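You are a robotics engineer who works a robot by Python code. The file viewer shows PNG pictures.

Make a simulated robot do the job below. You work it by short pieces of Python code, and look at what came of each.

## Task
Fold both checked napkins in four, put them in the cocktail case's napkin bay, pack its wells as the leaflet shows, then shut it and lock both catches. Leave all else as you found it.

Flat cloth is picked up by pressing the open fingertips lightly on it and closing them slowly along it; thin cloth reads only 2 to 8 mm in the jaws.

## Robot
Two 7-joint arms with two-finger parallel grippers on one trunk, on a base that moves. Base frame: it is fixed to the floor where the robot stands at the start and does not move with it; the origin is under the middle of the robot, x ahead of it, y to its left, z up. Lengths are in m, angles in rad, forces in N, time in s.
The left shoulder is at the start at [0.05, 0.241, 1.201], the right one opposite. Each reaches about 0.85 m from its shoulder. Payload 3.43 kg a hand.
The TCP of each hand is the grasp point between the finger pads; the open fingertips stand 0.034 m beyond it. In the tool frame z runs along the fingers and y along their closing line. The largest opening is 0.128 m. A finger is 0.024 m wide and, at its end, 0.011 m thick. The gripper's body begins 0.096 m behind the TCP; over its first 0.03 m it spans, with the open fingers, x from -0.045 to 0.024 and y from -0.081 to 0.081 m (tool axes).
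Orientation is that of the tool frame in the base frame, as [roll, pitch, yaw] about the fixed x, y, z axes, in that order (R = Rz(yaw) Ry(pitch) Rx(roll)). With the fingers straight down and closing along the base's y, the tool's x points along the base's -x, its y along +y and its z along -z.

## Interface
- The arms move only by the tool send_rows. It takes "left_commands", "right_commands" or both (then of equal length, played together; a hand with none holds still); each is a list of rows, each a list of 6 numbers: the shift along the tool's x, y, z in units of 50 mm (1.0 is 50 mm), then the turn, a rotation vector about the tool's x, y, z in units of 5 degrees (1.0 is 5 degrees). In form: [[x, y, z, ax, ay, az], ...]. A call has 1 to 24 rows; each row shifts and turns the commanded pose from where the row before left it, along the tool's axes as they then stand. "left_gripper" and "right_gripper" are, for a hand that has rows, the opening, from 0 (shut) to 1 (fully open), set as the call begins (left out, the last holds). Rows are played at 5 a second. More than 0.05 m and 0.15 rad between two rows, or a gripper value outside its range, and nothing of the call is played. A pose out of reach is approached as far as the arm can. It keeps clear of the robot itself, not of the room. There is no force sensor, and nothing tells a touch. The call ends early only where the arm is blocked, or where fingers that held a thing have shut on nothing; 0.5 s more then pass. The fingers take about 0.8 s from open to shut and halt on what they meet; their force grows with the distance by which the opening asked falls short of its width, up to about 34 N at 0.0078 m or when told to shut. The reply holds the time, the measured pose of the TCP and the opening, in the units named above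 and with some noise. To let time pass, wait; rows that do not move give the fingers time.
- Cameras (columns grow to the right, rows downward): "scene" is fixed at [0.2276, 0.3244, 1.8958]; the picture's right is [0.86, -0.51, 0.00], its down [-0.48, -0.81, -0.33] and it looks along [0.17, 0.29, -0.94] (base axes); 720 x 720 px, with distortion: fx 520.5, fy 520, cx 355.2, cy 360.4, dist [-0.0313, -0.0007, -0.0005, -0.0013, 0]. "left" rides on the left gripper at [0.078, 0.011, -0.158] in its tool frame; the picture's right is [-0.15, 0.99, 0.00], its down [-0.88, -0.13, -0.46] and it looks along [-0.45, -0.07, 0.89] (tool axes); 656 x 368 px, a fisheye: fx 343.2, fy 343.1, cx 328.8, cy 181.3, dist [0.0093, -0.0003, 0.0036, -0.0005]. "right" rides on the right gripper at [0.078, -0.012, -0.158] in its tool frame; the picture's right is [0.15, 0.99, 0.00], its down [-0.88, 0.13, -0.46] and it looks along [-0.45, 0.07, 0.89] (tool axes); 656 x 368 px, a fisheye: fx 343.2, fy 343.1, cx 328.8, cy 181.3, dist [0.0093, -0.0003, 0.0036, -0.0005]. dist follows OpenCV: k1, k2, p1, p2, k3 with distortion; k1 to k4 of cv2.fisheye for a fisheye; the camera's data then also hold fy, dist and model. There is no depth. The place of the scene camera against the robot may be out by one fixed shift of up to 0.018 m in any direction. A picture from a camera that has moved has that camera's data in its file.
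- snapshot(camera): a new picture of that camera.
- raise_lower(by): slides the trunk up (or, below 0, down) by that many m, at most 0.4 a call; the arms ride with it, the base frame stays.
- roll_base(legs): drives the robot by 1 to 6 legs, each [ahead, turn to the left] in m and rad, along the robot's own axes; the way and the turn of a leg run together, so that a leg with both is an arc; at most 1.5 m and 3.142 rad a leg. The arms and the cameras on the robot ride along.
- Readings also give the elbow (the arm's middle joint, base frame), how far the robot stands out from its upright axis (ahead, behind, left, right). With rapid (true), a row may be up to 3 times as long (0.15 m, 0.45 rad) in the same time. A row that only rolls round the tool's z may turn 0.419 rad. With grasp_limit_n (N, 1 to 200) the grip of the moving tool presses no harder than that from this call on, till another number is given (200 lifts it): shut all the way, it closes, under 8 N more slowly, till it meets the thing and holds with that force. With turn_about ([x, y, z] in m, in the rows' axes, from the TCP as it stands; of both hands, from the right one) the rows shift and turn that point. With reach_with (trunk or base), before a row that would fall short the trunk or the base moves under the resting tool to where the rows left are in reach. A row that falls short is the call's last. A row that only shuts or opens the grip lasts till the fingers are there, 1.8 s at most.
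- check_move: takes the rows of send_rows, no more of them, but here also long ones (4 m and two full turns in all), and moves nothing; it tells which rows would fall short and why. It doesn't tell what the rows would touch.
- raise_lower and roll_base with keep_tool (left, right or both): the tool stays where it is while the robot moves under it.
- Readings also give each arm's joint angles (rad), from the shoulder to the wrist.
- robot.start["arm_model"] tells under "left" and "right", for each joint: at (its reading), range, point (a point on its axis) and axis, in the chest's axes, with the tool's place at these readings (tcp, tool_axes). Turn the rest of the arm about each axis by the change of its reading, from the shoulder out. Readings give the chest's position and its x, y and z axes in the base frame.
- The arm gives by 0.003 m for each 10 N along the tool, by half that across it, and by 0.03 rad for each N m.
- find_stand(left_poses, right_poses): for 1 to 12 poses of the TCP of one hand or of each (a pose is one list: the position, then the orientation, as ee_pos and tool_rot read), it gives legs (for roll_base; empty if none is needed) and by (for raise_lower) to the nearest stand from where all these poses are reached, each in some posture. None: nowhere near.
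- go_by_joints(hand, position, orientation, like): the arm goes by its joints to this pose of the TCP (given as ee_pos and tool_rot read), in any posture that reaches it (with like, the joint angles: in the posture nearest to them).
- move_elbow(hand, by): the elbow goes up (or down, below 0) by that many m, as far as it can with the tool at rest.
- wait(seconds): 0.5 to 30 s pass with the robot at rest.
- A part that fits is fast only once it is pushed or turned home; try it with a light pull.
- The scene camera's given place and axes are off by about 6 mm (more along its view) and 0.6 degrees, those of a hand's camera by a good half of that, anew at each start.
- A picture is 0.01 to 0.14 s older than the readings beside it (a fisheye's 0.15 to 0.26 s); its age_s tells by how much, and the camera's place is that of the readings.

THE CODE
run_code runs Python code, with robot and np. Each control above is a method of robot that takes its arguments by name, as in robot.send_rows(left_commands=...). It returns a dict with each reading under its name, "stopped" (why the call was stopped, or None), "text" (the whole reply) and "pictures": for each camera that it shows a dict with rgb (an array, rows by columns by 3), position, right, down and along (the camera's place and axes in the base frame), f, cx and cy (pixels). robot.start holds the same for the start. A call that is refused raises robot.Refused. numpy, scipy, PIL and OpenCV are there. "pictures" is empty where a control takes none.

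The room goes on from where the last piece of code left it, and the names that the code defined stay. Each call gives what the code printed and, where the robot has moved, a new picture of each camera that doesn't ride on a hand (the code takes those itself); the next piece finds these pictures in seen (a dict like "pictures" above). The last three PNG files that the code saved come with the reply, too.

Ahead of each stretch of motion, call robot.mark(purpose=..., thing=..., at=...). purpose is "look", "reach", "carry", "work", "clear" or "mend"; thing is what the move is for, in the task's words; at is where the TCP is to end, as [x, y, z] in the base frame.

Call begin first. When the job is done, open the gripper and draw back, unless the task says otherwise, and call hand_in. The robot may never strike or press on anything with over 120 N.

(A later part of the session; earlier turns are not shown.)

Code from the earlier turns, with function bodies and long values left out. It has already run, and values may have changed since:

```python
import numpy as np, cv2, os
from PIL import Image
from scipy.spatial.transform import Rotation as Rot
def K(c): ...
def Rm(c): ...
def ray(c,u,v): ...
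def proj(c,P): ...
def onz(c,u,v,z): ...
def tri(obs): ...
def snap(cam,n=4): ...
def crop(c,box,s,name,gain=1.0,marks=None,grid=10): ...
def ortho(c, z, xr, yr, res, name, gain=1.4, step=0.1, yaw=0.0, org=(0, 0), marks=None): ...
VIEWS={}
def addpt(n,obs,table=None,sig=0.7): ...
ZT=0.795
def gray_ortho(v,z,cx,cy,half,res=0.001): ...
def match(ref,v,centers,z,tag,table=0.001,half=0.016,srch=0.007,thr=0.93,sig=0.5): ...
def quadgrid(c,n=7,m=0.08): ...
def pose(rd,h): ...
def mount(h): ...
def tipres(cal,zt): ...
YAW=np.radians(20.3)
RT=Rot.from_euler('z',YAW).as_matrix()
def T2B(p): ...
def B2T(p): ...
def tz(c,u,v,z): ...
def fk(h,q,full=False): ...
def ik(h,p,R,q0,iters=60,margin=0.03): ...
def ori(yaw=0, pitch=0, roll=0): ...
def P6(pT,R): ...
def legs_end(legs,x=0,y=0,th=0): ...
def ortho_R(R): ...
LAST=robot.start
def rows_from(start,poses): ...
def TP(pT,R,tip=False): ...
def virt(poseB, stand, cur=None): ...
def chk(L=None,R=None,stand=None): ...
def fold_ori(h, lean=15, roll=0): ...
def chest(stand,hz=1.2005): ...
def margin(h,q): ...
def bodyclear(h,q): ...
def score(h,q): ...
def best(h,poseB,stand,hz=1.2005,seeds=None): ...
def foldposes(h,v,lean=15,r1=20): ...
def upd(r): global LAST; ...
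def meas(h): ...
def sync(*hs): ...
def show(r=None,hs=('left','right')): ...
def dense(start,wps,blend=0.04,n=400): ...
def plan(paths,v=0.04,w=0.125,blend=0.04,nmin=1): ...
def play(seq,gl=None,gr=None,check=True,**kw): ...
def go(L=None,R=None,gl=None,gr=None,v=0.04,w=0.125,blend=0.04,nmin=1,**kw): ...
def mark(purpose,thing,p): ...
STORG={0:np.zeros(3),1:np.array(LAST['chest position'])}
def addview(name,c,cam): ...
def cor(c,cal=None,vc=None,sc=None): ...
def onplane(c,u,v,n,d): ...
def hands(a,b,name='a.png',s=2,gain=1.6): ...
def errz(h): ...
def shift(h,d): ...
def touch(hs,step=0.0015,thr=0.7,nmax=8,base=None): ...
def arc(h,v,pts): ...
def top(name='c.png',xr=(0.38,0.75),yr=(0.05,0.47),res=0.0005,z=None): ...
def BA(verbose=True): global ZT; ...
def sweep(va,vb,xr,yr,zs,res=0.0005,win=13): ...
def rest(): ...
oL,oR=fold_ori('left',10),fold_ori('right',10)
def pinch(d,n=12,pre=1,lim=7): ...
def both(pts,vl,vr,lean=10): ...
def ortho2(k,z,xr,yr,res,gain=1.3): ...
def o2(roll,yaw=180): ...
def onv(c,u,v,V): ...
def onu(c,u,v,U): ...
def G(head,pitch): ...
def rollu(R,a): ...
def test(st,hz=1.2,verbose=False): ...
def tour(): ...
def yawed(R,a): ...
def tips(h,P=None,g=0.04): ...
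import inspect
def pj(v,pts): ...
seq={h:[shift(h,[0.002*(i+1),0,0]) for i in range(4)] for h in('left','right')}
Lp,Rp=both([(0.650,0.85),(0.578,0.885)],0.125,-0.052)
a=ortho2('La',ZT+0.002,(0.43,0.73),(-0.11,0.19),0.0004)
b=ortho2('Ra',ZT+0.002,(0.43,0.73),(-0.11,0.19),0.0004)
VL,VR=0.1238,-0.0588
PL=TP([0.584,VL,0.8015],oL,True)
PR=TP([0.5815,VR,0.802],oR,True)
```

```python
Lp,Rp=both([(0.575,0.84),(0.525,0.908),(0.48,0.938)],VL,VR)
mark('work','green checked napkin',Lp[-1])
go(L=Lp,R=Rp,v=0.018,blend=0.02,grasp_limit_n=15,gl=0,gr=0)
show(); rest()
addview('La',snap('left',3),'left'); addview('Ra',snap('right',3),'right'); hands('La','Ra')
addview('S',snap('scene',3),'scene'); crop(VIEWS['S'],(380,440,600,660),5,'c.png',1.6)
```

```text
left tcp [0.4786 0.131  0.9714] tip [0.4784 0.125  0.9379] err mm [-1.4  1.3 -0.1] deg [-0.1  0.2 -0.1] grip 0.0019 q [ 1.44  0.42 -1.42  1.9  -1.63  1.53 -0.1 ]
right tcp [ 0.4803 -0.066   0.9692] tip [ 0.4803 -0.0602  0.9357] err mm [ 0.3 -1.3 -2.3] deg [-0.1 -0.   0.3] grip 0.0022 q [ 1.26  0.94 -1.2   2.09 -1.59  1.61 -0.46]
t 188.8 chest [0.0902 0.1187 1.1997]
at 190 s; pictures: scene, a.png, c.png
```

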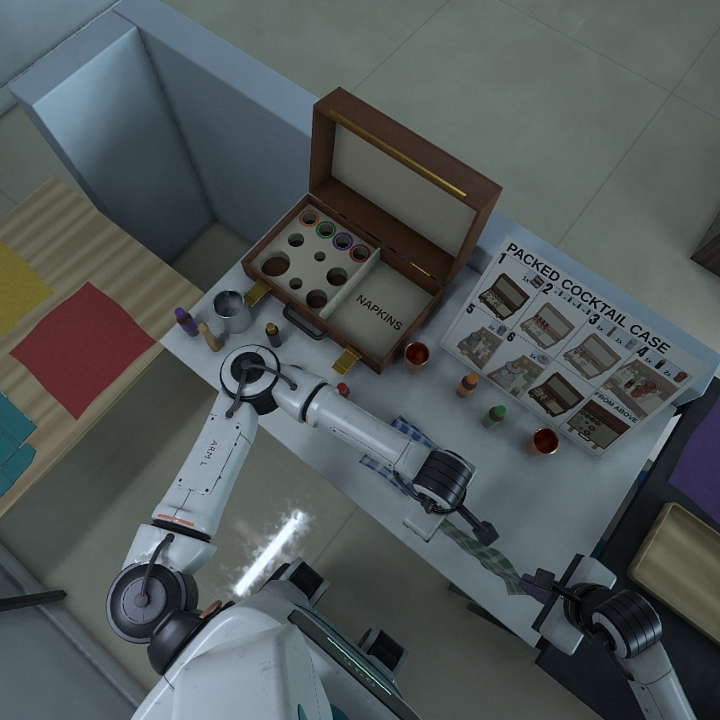

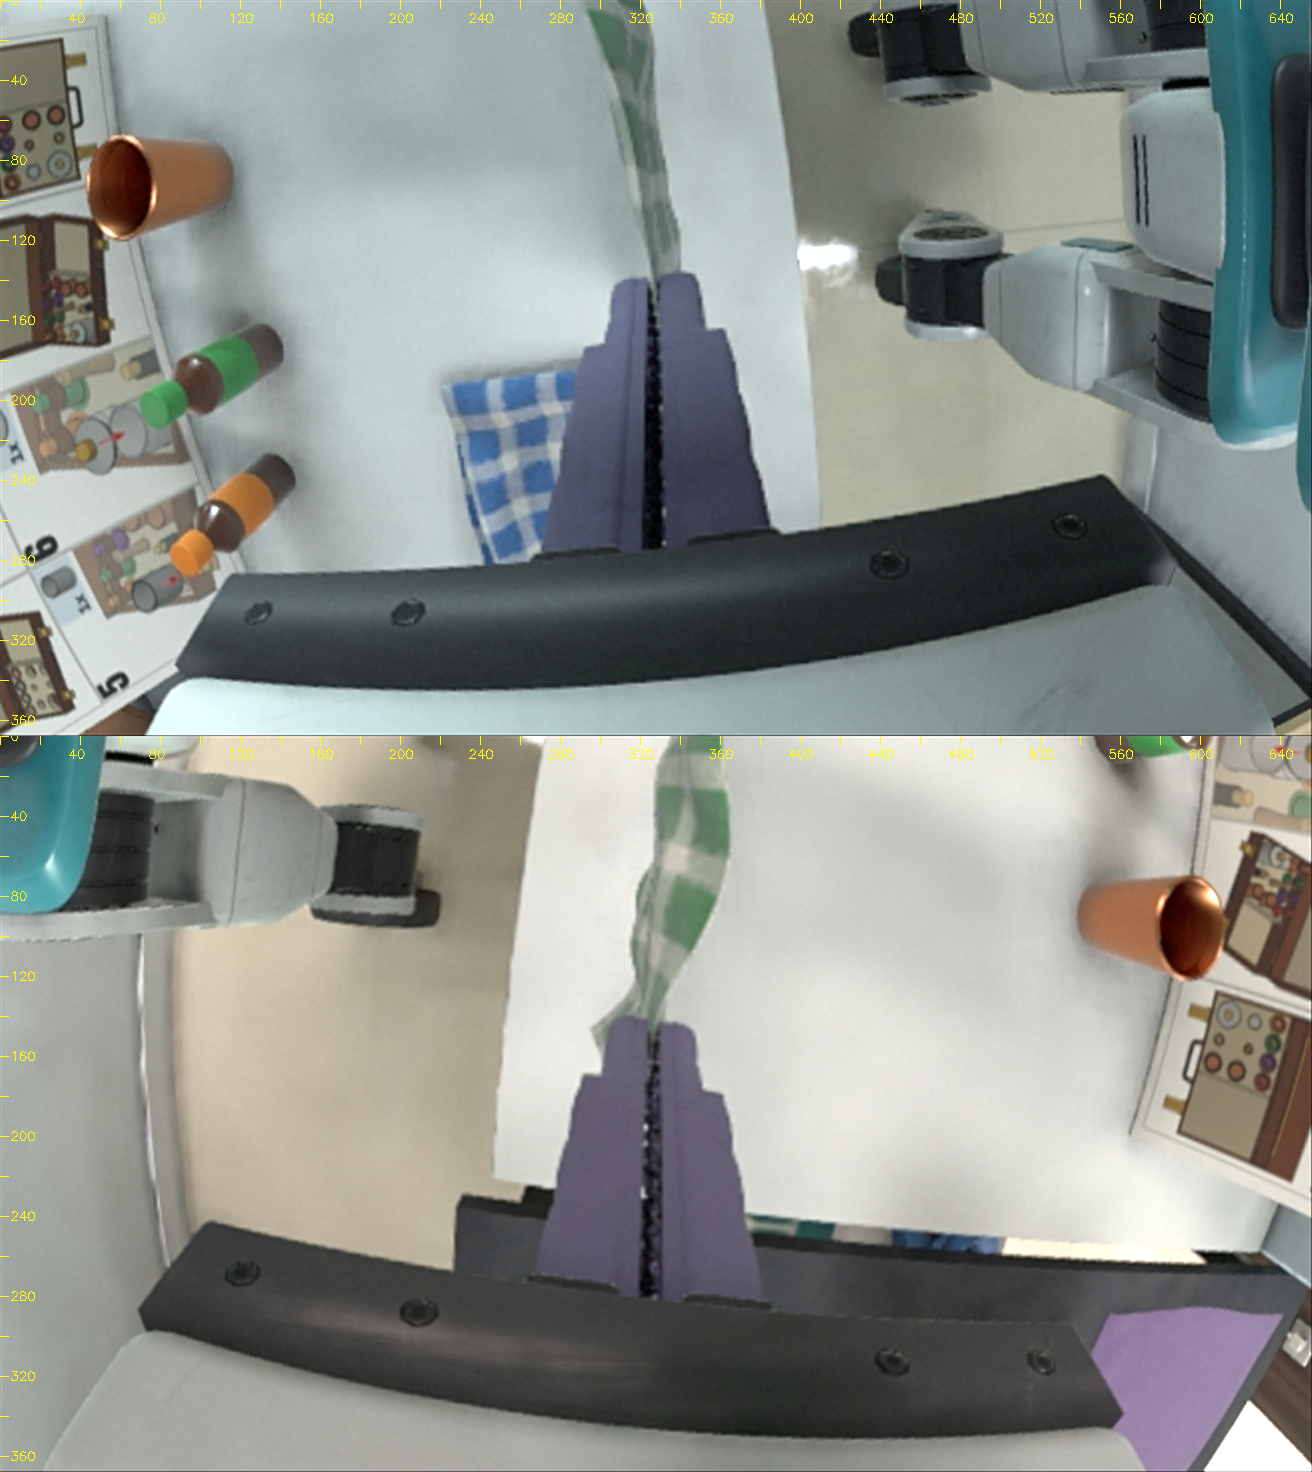

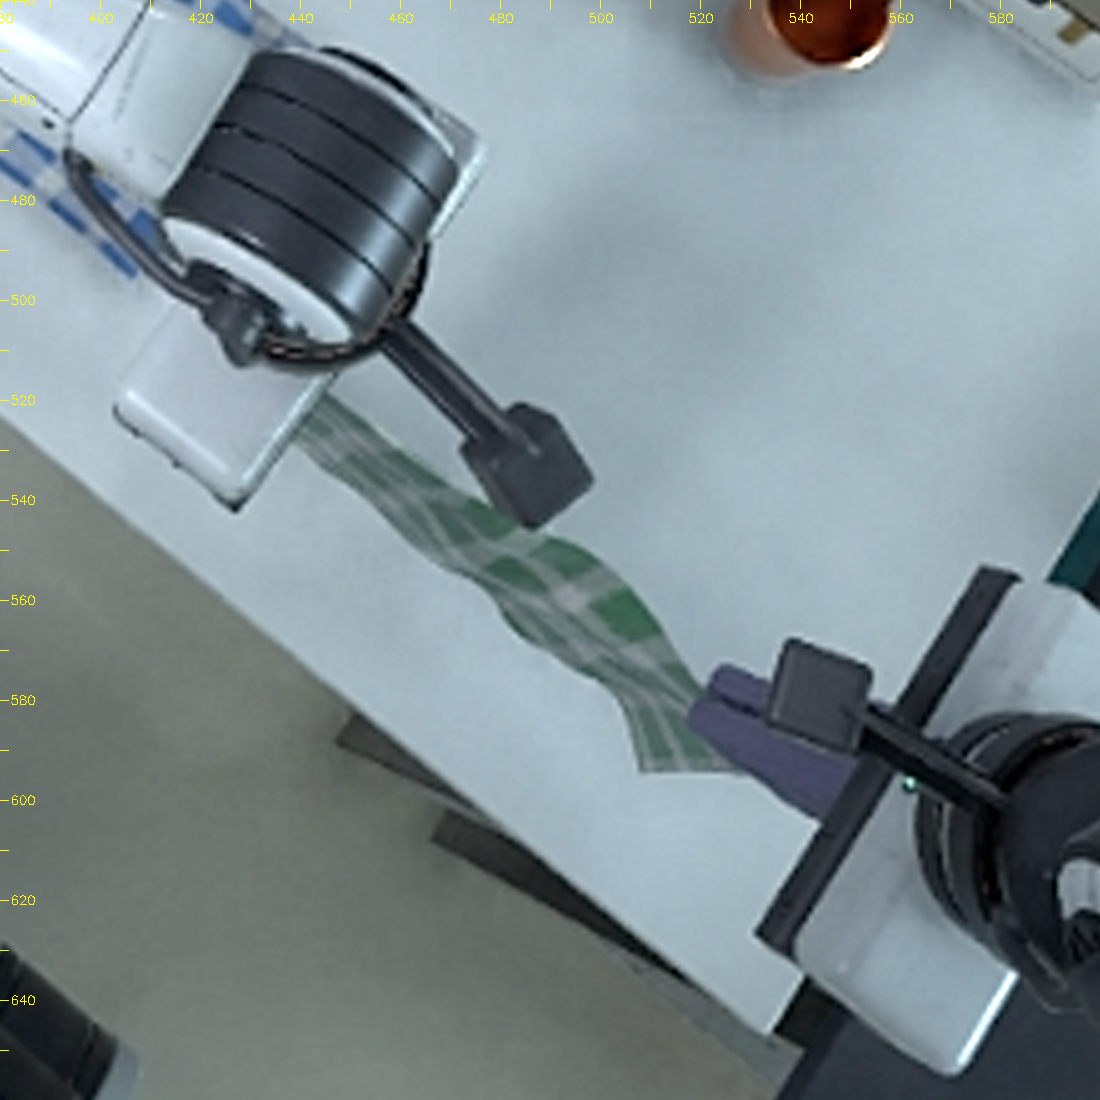

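```python
VR=-0.063
Lp,Rp=both([(0.488,0.906),(0.546,0.855),(0.605,0.807)],VL,VR)
Rp=[(p+np.array([0,0,0.001]),R) for p,R in Rp]
mark('work','green checked napkin',Lp[-1])
go(L=Lp,R=Rp,v=0.016,blend=0.012)
seq={h:[shift(h,[0.003*(i+1),0,0]) for i in range(5)] for h in('left','right')}
play(seq,gl=0.04,gr=0.04,check=False)
# rise; the right hand draws back, the left turns for the second fold on the way
Lp=[shift('left',[0.003,0,0.04]),TP([0.56,0.06,0.915],o2(0),True)]
Rp=[shift('right',[0.003,0,0.04]),TP([0.50,-0.26,1.0],oR,True)]
c=chk(Lp,Rp); print(c['text'][:400])
Lp0,Rp0=Lp,Rp
```

```text
every row is in reach
at 195 s; pictures: scene
```

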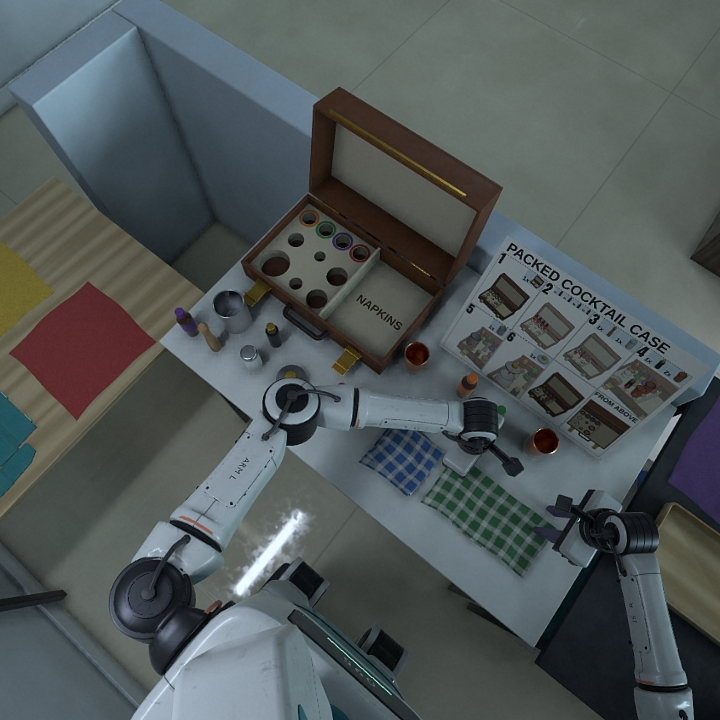

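```python
Lp=[shift('left',[0.003,0,0.04]),TP([0.552,0.034,0.895],o2(0),True)]
Rp=[shift('right',[0.003,-0.01,0.04]),TP([0.52,-0.20,0.95],oR,True),TP([0.45,-0.30,1.0],oR,True)]
c=chk(Lp,None); print(c['text'][:400]); c=chk(None,Rp); print(c['text'][:400])
sq=plan({'left':Lp,'right':Rp},0.035,0.125,0.02)
# clearance between the hands on the way
print([round(float(np.linalg.norm(a[0]-b[0])),3) for a,b in zip(sq['left'],sq['right'])])
mark('reach','green checked napkin',Lp[-1])
play(sq,gl=0.086)
show(); rest()
addview('La',snap('left',3),'left')
top('c.png',(0.38,0.80),(-0.18,0.36),0.0006)
a=ortho2('La',ZT+0.003,(0.44,0.70),(-0.12,0.19),0.0003); Image.fromarray(a).save('a.png')
crop(VIEWS['La'],(0,0,656,368),2,'b.png',1.5,grid=20)
```

```text
every row is in reach
every row is in reach
[0.201, 0.205, 0.21, 0.22, 0.231, 0.243, 0.255, 0.267, 0.28, 0.294, 0.309, 0.324, 0.339, 0.354, 0.365, 0.37]
left tcp [0.5503 0.0345 0.9284] tip [0.5503 0.0347 0.8944] err mm [-1.7  0.5 -0.6] deg [ 0.2 -0.1 -0. ] grip 0.0862 q [ 1.41 -0.08 -1.46  1.21 -1.77  1.63  1.28]
right tcp [ 0.4502 -0.3075  1.0315] tip [ 0.4502 -0.3016  0.998 ] err mm [ 0.2 -1.6 -2. ] deg [ 0.  -0.1  0.3] grip 0.0401 q [ 1.25  1.54 -1.03  1.89 -1.35  1.71 -1.19]
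t 198.6 chest [0.0901 0.1188 1.1997]
at 199 s; pictures: scene, c.png, a.png, b.png
```

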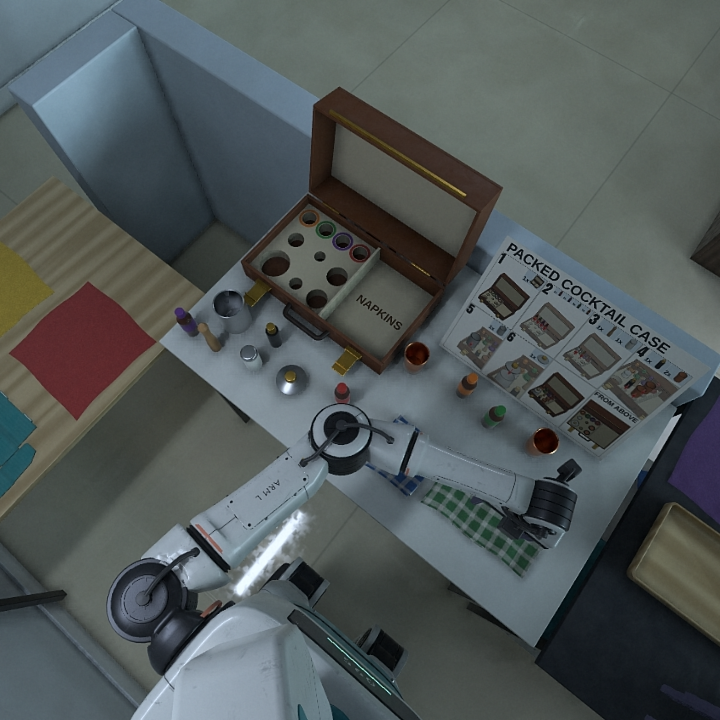

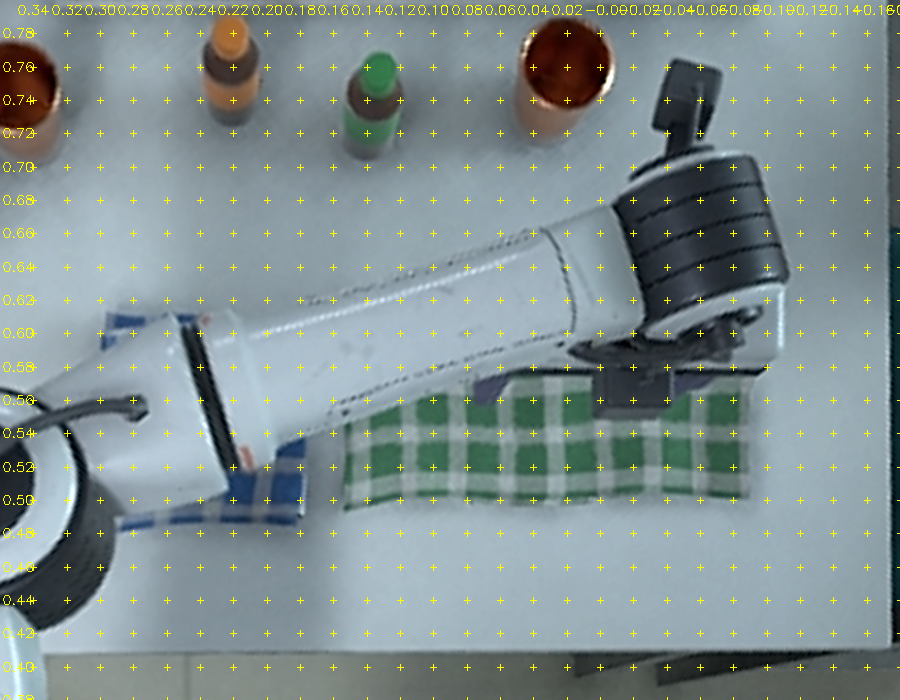

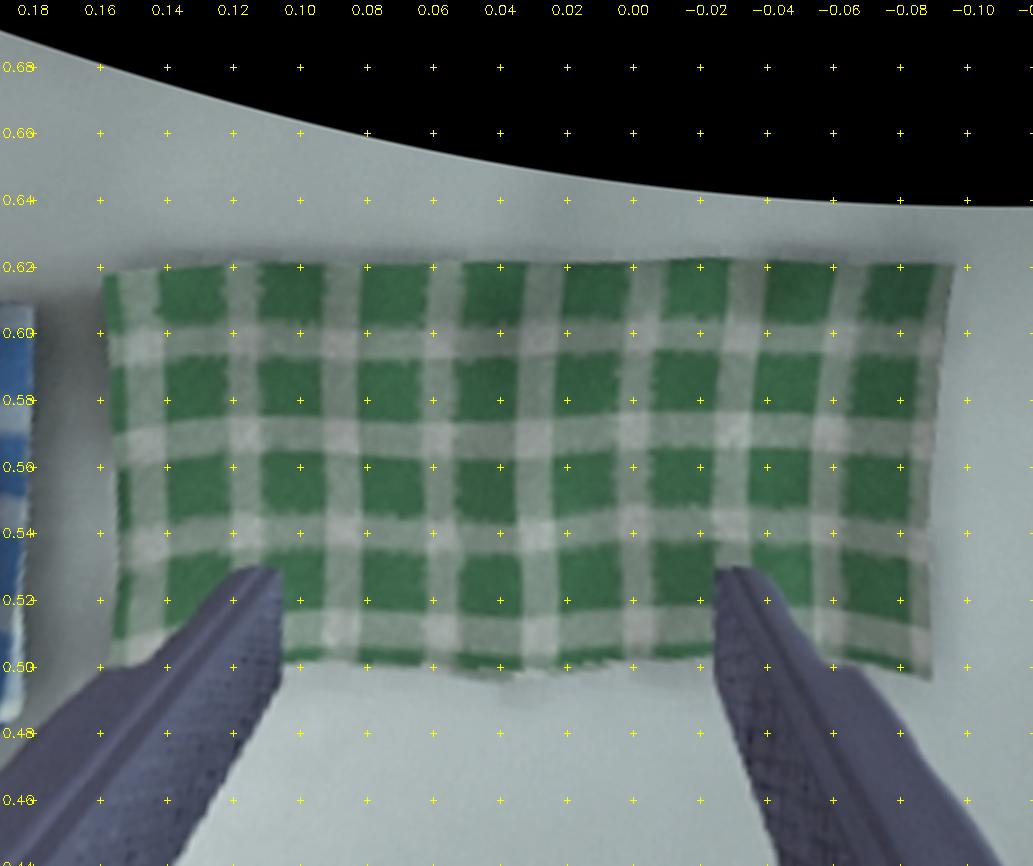

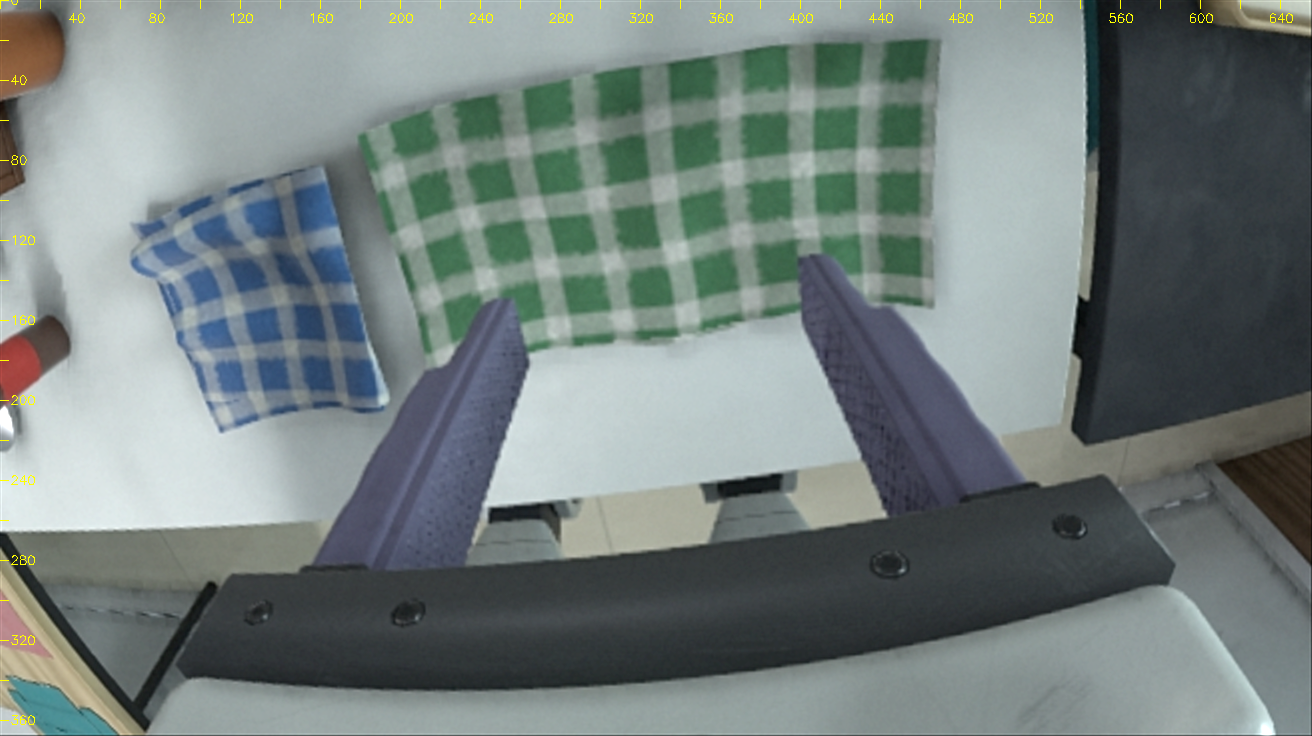

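```python
PL=TP([0.5617,0.0323,0.8003],o2(0),True)
mark('reach','green checked napkin',PL)
go(L=[TP([0.5617,0.0323,0.825],o2(0),True),PL],v=0.016,blend=0.01)
show(hs=['left']); print(errz('left'))
if 0.5<errz('left')<3:
    pinch({'left':[0,0,0.0003]},n=18,pre=1,lim=7)
    show(hs=['left'])
rest(); show(hs=['left'])
addview('La',snap('left',3),'left'); crop(VIEWS['La'],(0,0,656,368),2,'b.png',1.5,grid=20)
top('c.png',(0.38,0.80),(-0.18,0.36),0.0006)
```

```text
left tcp [0.56   0.0332 0.8353] tip [0.5601 0.0332 0.8013] err mm [-1.7  0.9  1. ] deg [ 0.1 -0.2 -0.1] grip 0.0859 q [ 1.27 -0.12 -1.56  1.06 -1.86  1.46  1.19]
t 201.1 chest [0.0899 0.1189 1.1998]
1.0000000000000009
left tcp [0.5599 0.0327 0.8357] tip [0.56   0.0326 0.8017] err mm [-1.8  0.4  1.1] deg [-0.1 -0.2  0.2] grip 0.0137 q [ 1.27 -0.12 -1.56  1.06 -1.86  1.46  1.2 ]
t 209.8 chest [0.0899 0.1187 1.1997]
left tcp [0.5599 0.0327 0.8357] tip [0.56   0.0326 0.8017] err mm [-1.8  0.4  1.1] deg [-0.1 -0.2  0.2] grip 0.0137 q [ 1.27 -0.12 -1.56  1.06 -1.86  1.46  1.2 ]
t 210.3 chest [0.0899 0.1187 1.1997]
at 210 s; pictures: scene, b.png, c.png
```

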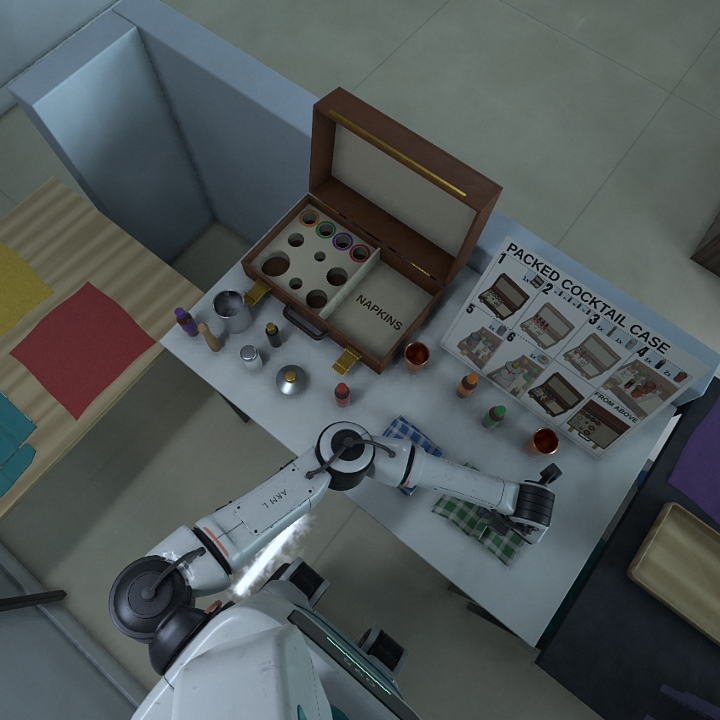

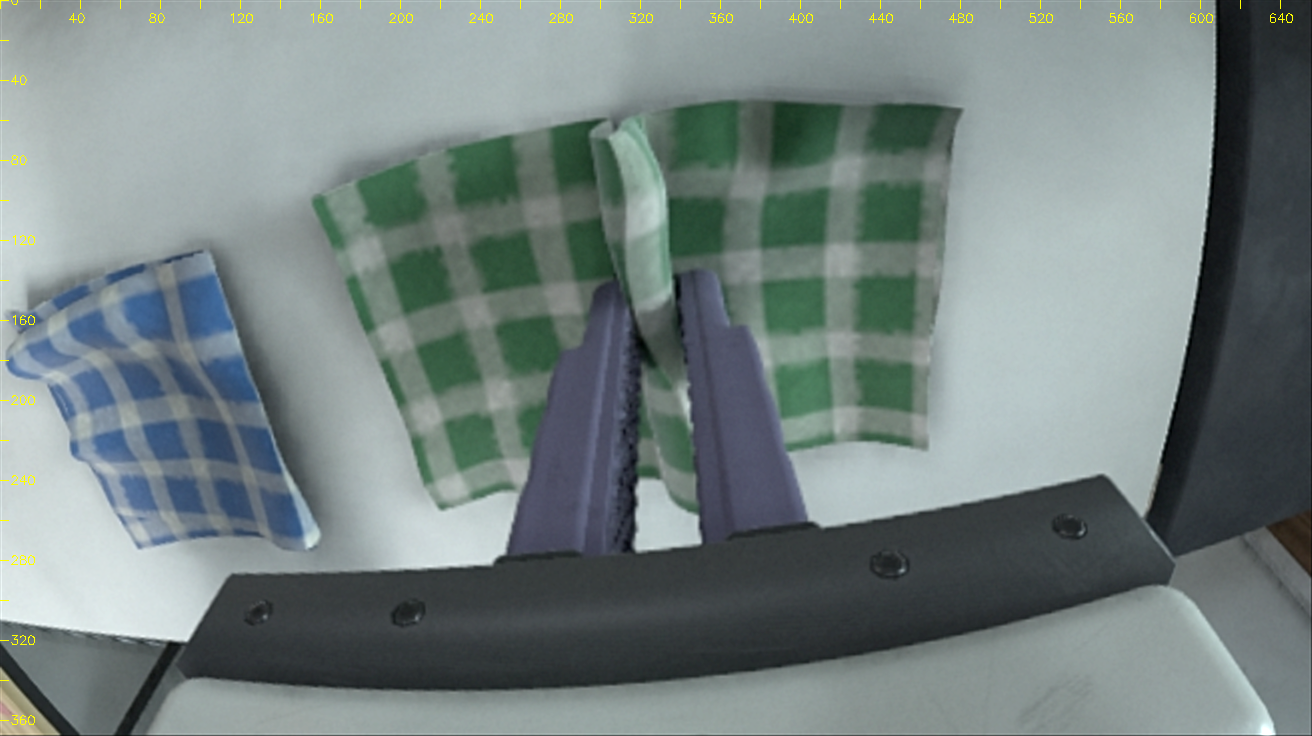

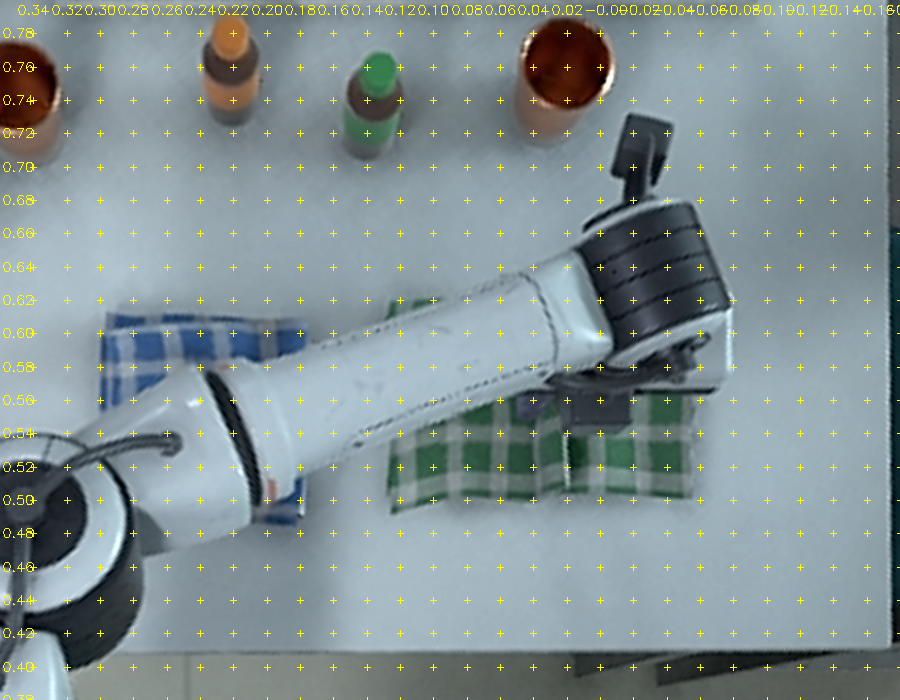

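```python
seq={'left':[shift('left',[0,0,0.0003*(i+1)]) for i in range(4)]}
play(seq,gl=0,check=False,grasp_limit_n=15)
show(hs=['left']); rest(); show(hs=['left'])
addview('La',snap('left',3),'left'); crop(VIEWS['La'],(120,20,520,300),3,'b.png',1.5,grid=20)
```

```text
left tcp [0.5602 0.0328 0.8372] tip [0.5603 0.0327 0.8032] err mm [-1.5  0.5  1.4] deg [-0.2 -0.3  0.2] grip 0.0029 q [ 1.27 -0.12 -1.56  1.07 -1.86  1.46  1.2 ]
t 211.8 chest [0.09   0.1187 1.1997]
left tcp [0.5601 0.0329 0.8369] tip [0.5602 0.033  0.8029] err mm [-1.6  0.6  1.1] deg [ 0.1 -0.2  0.2] grip 0.0029 q [ 1.27 -0.12 -1.56  1.06 -1.86  1.47  1.2 ]
t 212.7 chest [0.0898 0.1187 1.1997]
at 213 s; pictures: scene, b.png
```

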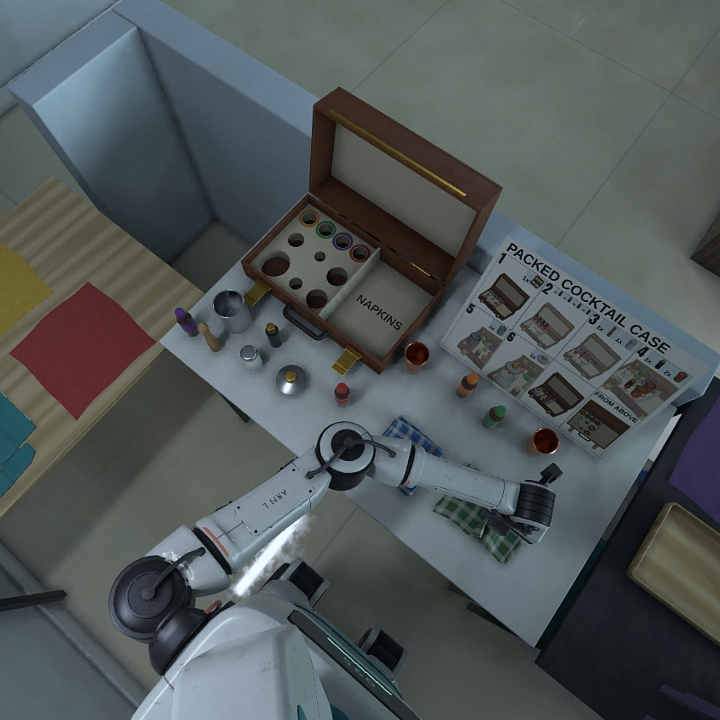

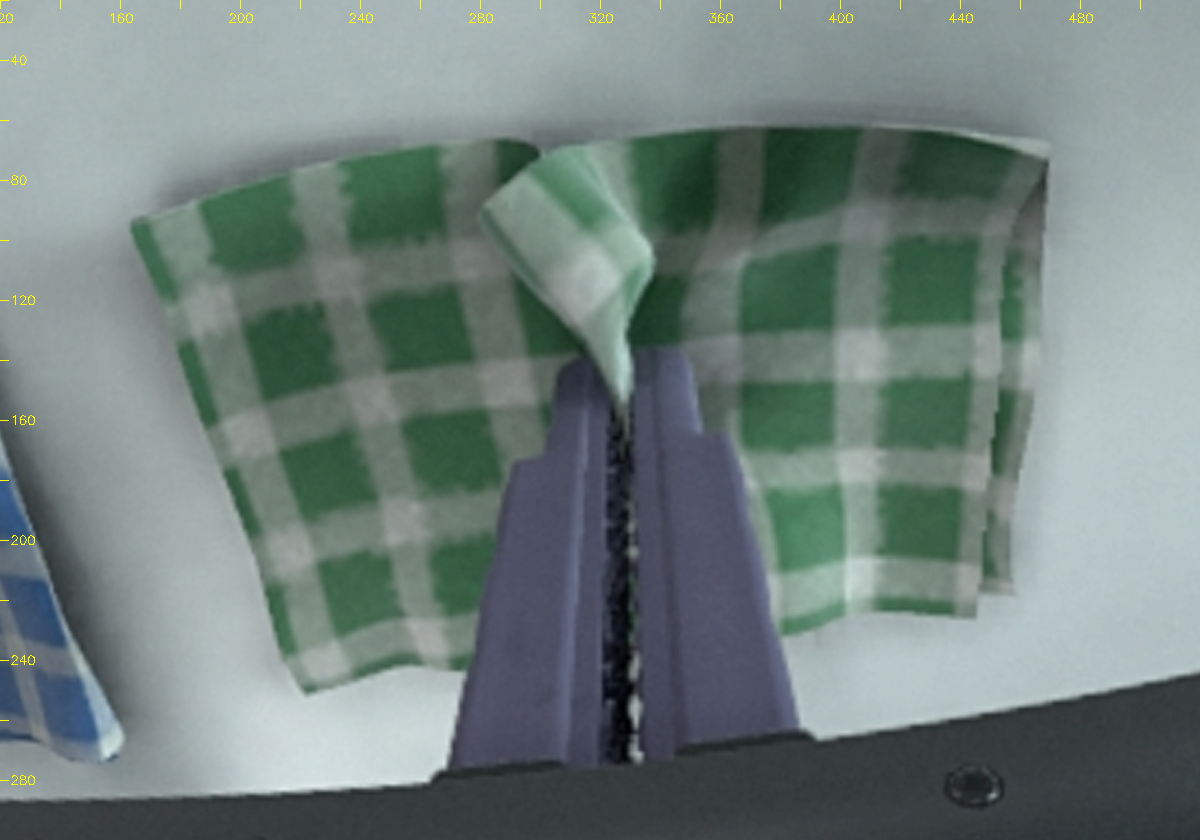

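```python
def oB(lean,yaw=90): return RT@Rot.from_euler('y',-lean,degrees=True).as_matrix()@RT.T@ori(yaw)   # jaws along u, fingers point away from the robot by lean
Lp=[TP([0.5617,0.0323,0.915],o2(0),True),TP([0.55,0.10,0.99],ori(150),True),TP([0.52,0.22,1.02],ori(108),True)]
c=chk(Lp); print(c['text'][:300])
mark('carry','green checked napkin',Lp[-1])
go(L=Lp,v=0.022,w=0.10,blend=0.03)
show(hs=['left']); rest(); print(LAST['stands out'],LAST['left_elbow'])
addview('La',snap('left',3),'left'); addview('Ra',snap('right',3),'right'); hands('La','Ra')
addview('S',snap('scene',3),'scene')
```

```text
every row is in reach
left tcp [0.5179 0.2212 1.0539] tip [0.5179 0.2213 1.0199] err mm [-2.1  1.2 -0.1] deg [ 0.2  0.  -0.1] grip 0.0029 q [ 1.65  0.52 -1.38  1.79 -1.45  1.78  0.03]
t 217.0 chest [0.09   0.1188 1.2005]
[0.5, 0.28, 0.44, 0.61] [0.22, 0.611, 1.226]
at 218 s; pictures: scene, a.png
```

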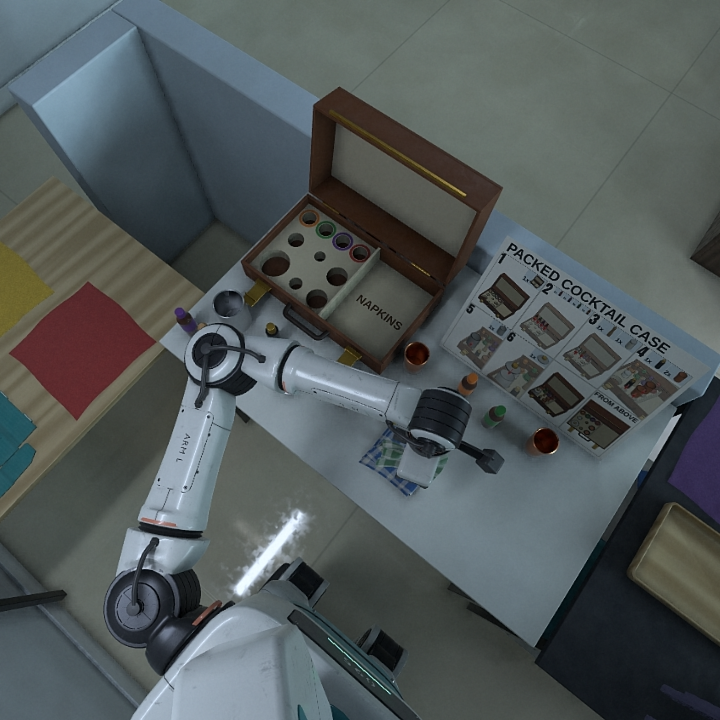

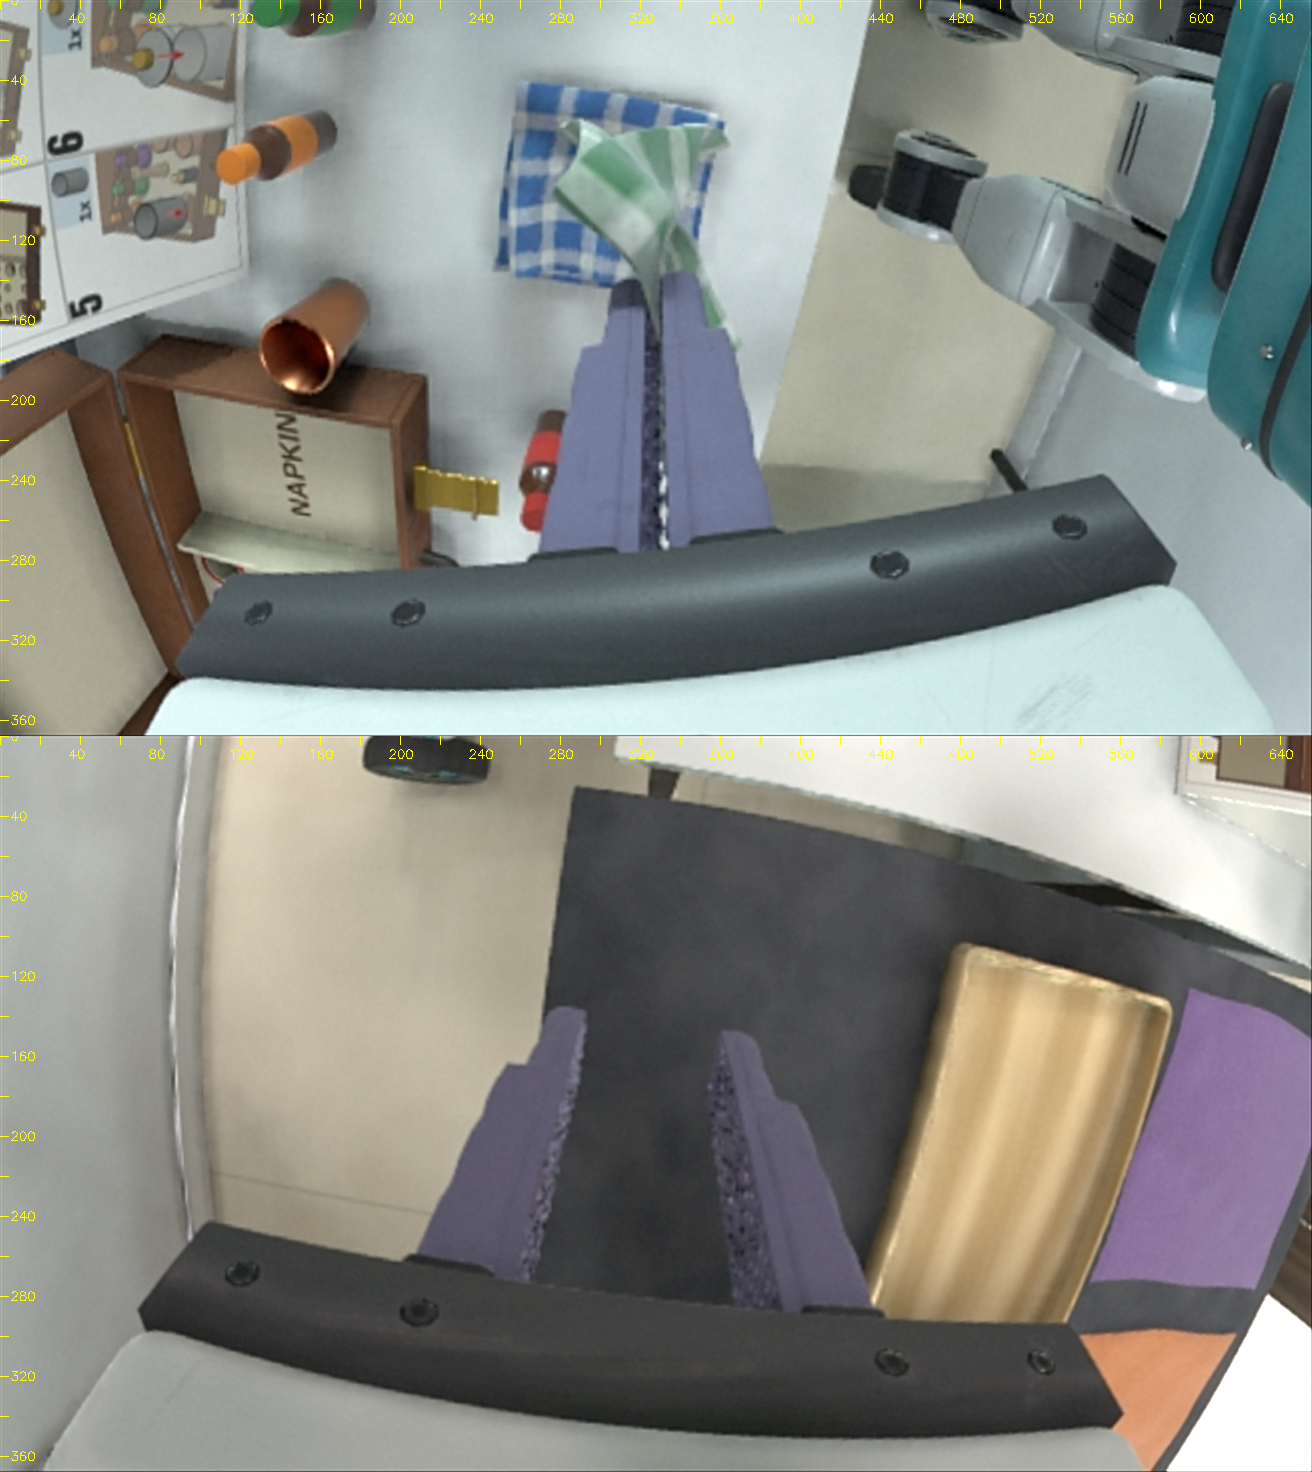

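```python
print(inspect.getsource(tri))
crop(VIEWS['S'],(0,500,200,720),4,'b.png',1.8)
crop(VIEWS['La'],(440,150,656,368),4,'c.png',1.4)
X=tri([(cor('S'),(64,595.5)),(cor('La'),(497.5,227))]); print(X); 
X=X[0] if isinstance(X,tuple) else X
print(B2T(X))
for px in [(0,603),(30,600)]:
    print(B2T(onz(cor('S'),px,X[2])))
```

```text
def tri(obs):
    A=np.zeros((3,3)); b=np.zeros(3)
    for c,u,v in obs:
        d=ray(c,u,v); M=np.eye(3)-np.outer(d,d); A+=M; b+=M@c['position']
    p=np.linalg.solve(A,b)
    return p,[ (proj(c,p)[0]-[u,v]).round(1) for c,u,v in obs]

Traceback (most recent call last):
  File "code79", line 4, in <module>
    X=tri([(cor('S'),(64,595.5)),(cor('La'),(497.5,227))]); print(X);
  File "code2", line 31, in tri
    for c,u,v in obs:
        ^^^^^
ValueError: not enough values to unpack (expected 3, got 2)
at 218 s; pictures: b.png, c.png
```

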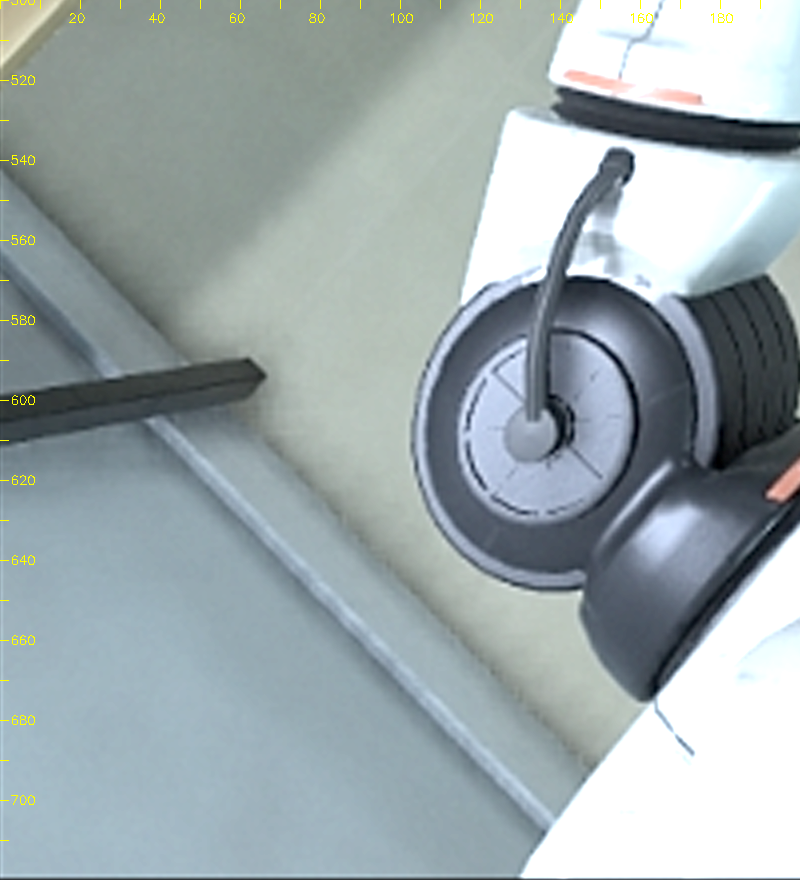

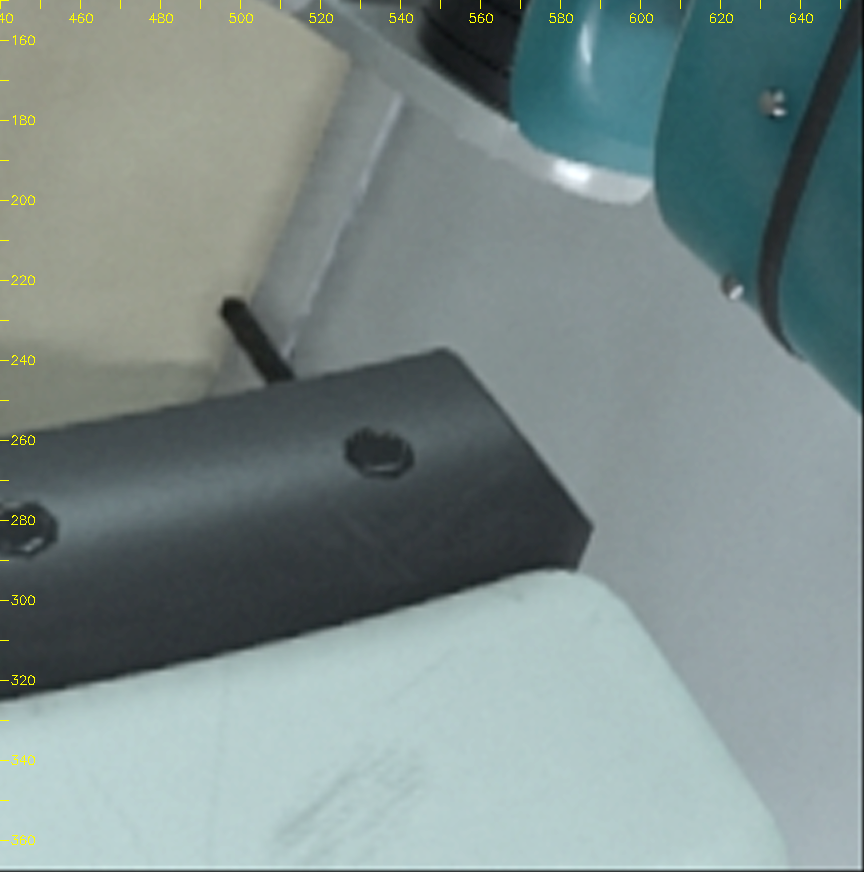

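```python
X,e=tri([(cor('S'),64,594),(cor('La'),497.5,226)]); print(B2T(X),e)
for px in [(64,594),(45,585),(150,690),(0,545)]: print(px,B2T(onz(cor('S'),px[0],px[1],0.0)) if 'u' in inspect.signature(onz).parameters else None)
for px in [(497.5,226),(527,165),(495,245)]: print(px,B2T(onz(cor('La'),px[0],px[1],0.0)))
```

```text
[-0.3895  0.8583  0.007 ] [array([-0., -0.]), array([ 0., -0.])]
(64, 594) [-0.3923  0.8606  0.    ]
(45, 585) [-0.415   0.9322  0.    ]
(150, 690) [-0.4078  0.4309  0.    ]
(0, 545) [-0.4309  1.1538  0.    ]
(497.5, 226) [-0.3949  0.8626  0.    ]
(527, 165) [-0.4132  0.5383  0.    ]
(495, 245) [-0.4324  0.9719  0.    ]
at 218 s; pictures: none, as the robot has not moved
```

```python
x,y,th=LAST['robot x, y, heading']; cur=B2T([x,y,0])[:2]; d=np.array([0.125,0.30])-cur
a1=np.arctan2(d[1],d[0])-(th-YAW); legs=[[0,float(a1)],[float(np.linalg.norm(d)),0],[0,float(np.radians(-15)-np.arctan2(d[1],d[0]))]]
print(legs,legs_end(legs,x,y,th))
mark('carry','green checked napkin',T2B([0.57,0.29,1.054]))
r=upd(robot.roll_base(legs=legs)); print(r['stopped']); sync(); show()
x,y,th=LAST['robot x, y, heading']; print(B2T([x,y,0]),np.degrees(th-YAW))
CURST=2; STORG[2]=np.array(LAST['chest position'])
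rest(); sync()
addview('Lb0',snap('left',3),'left'); addview('Rb0',snap('right',3),'right'); hands('Lb0','Rb0')
addview('S',snap('scene',3),'scene')
```

```text
[[0, 1.3936538946705295], [0.18441017321257477, 0], [0, -1.6551514443148299]] (array([0.125, 0.3  ]), np.float64(-14.999999999999998))
None
left tcp [0.5626 0.2987 1.0538] tip [0.5626 0.2987 1.0198] err mm [0. 0. 0.] deg [0. 0. 0.] grip 0.0029 q [ 1.65  0.52 -1.38  1.79 -1.45  1.78  0.03]
right tcp [ 0.3713 -0.1992  1.031 ] tip [ 0.3727 -0.1935  0.9975] err mm [0. 0. 0.] deg [0. 0. 0.] grip 0.0401 q [ 1.25  1.54 -1.03  1.9  -1.35  1.71 -1.18]
t 226.9 chest [0.1223 0.3001 1.2005]
[0.1182 0.3041 0.    ] -13.653689576482451
at 228 s; pictures: scene, a.png
```

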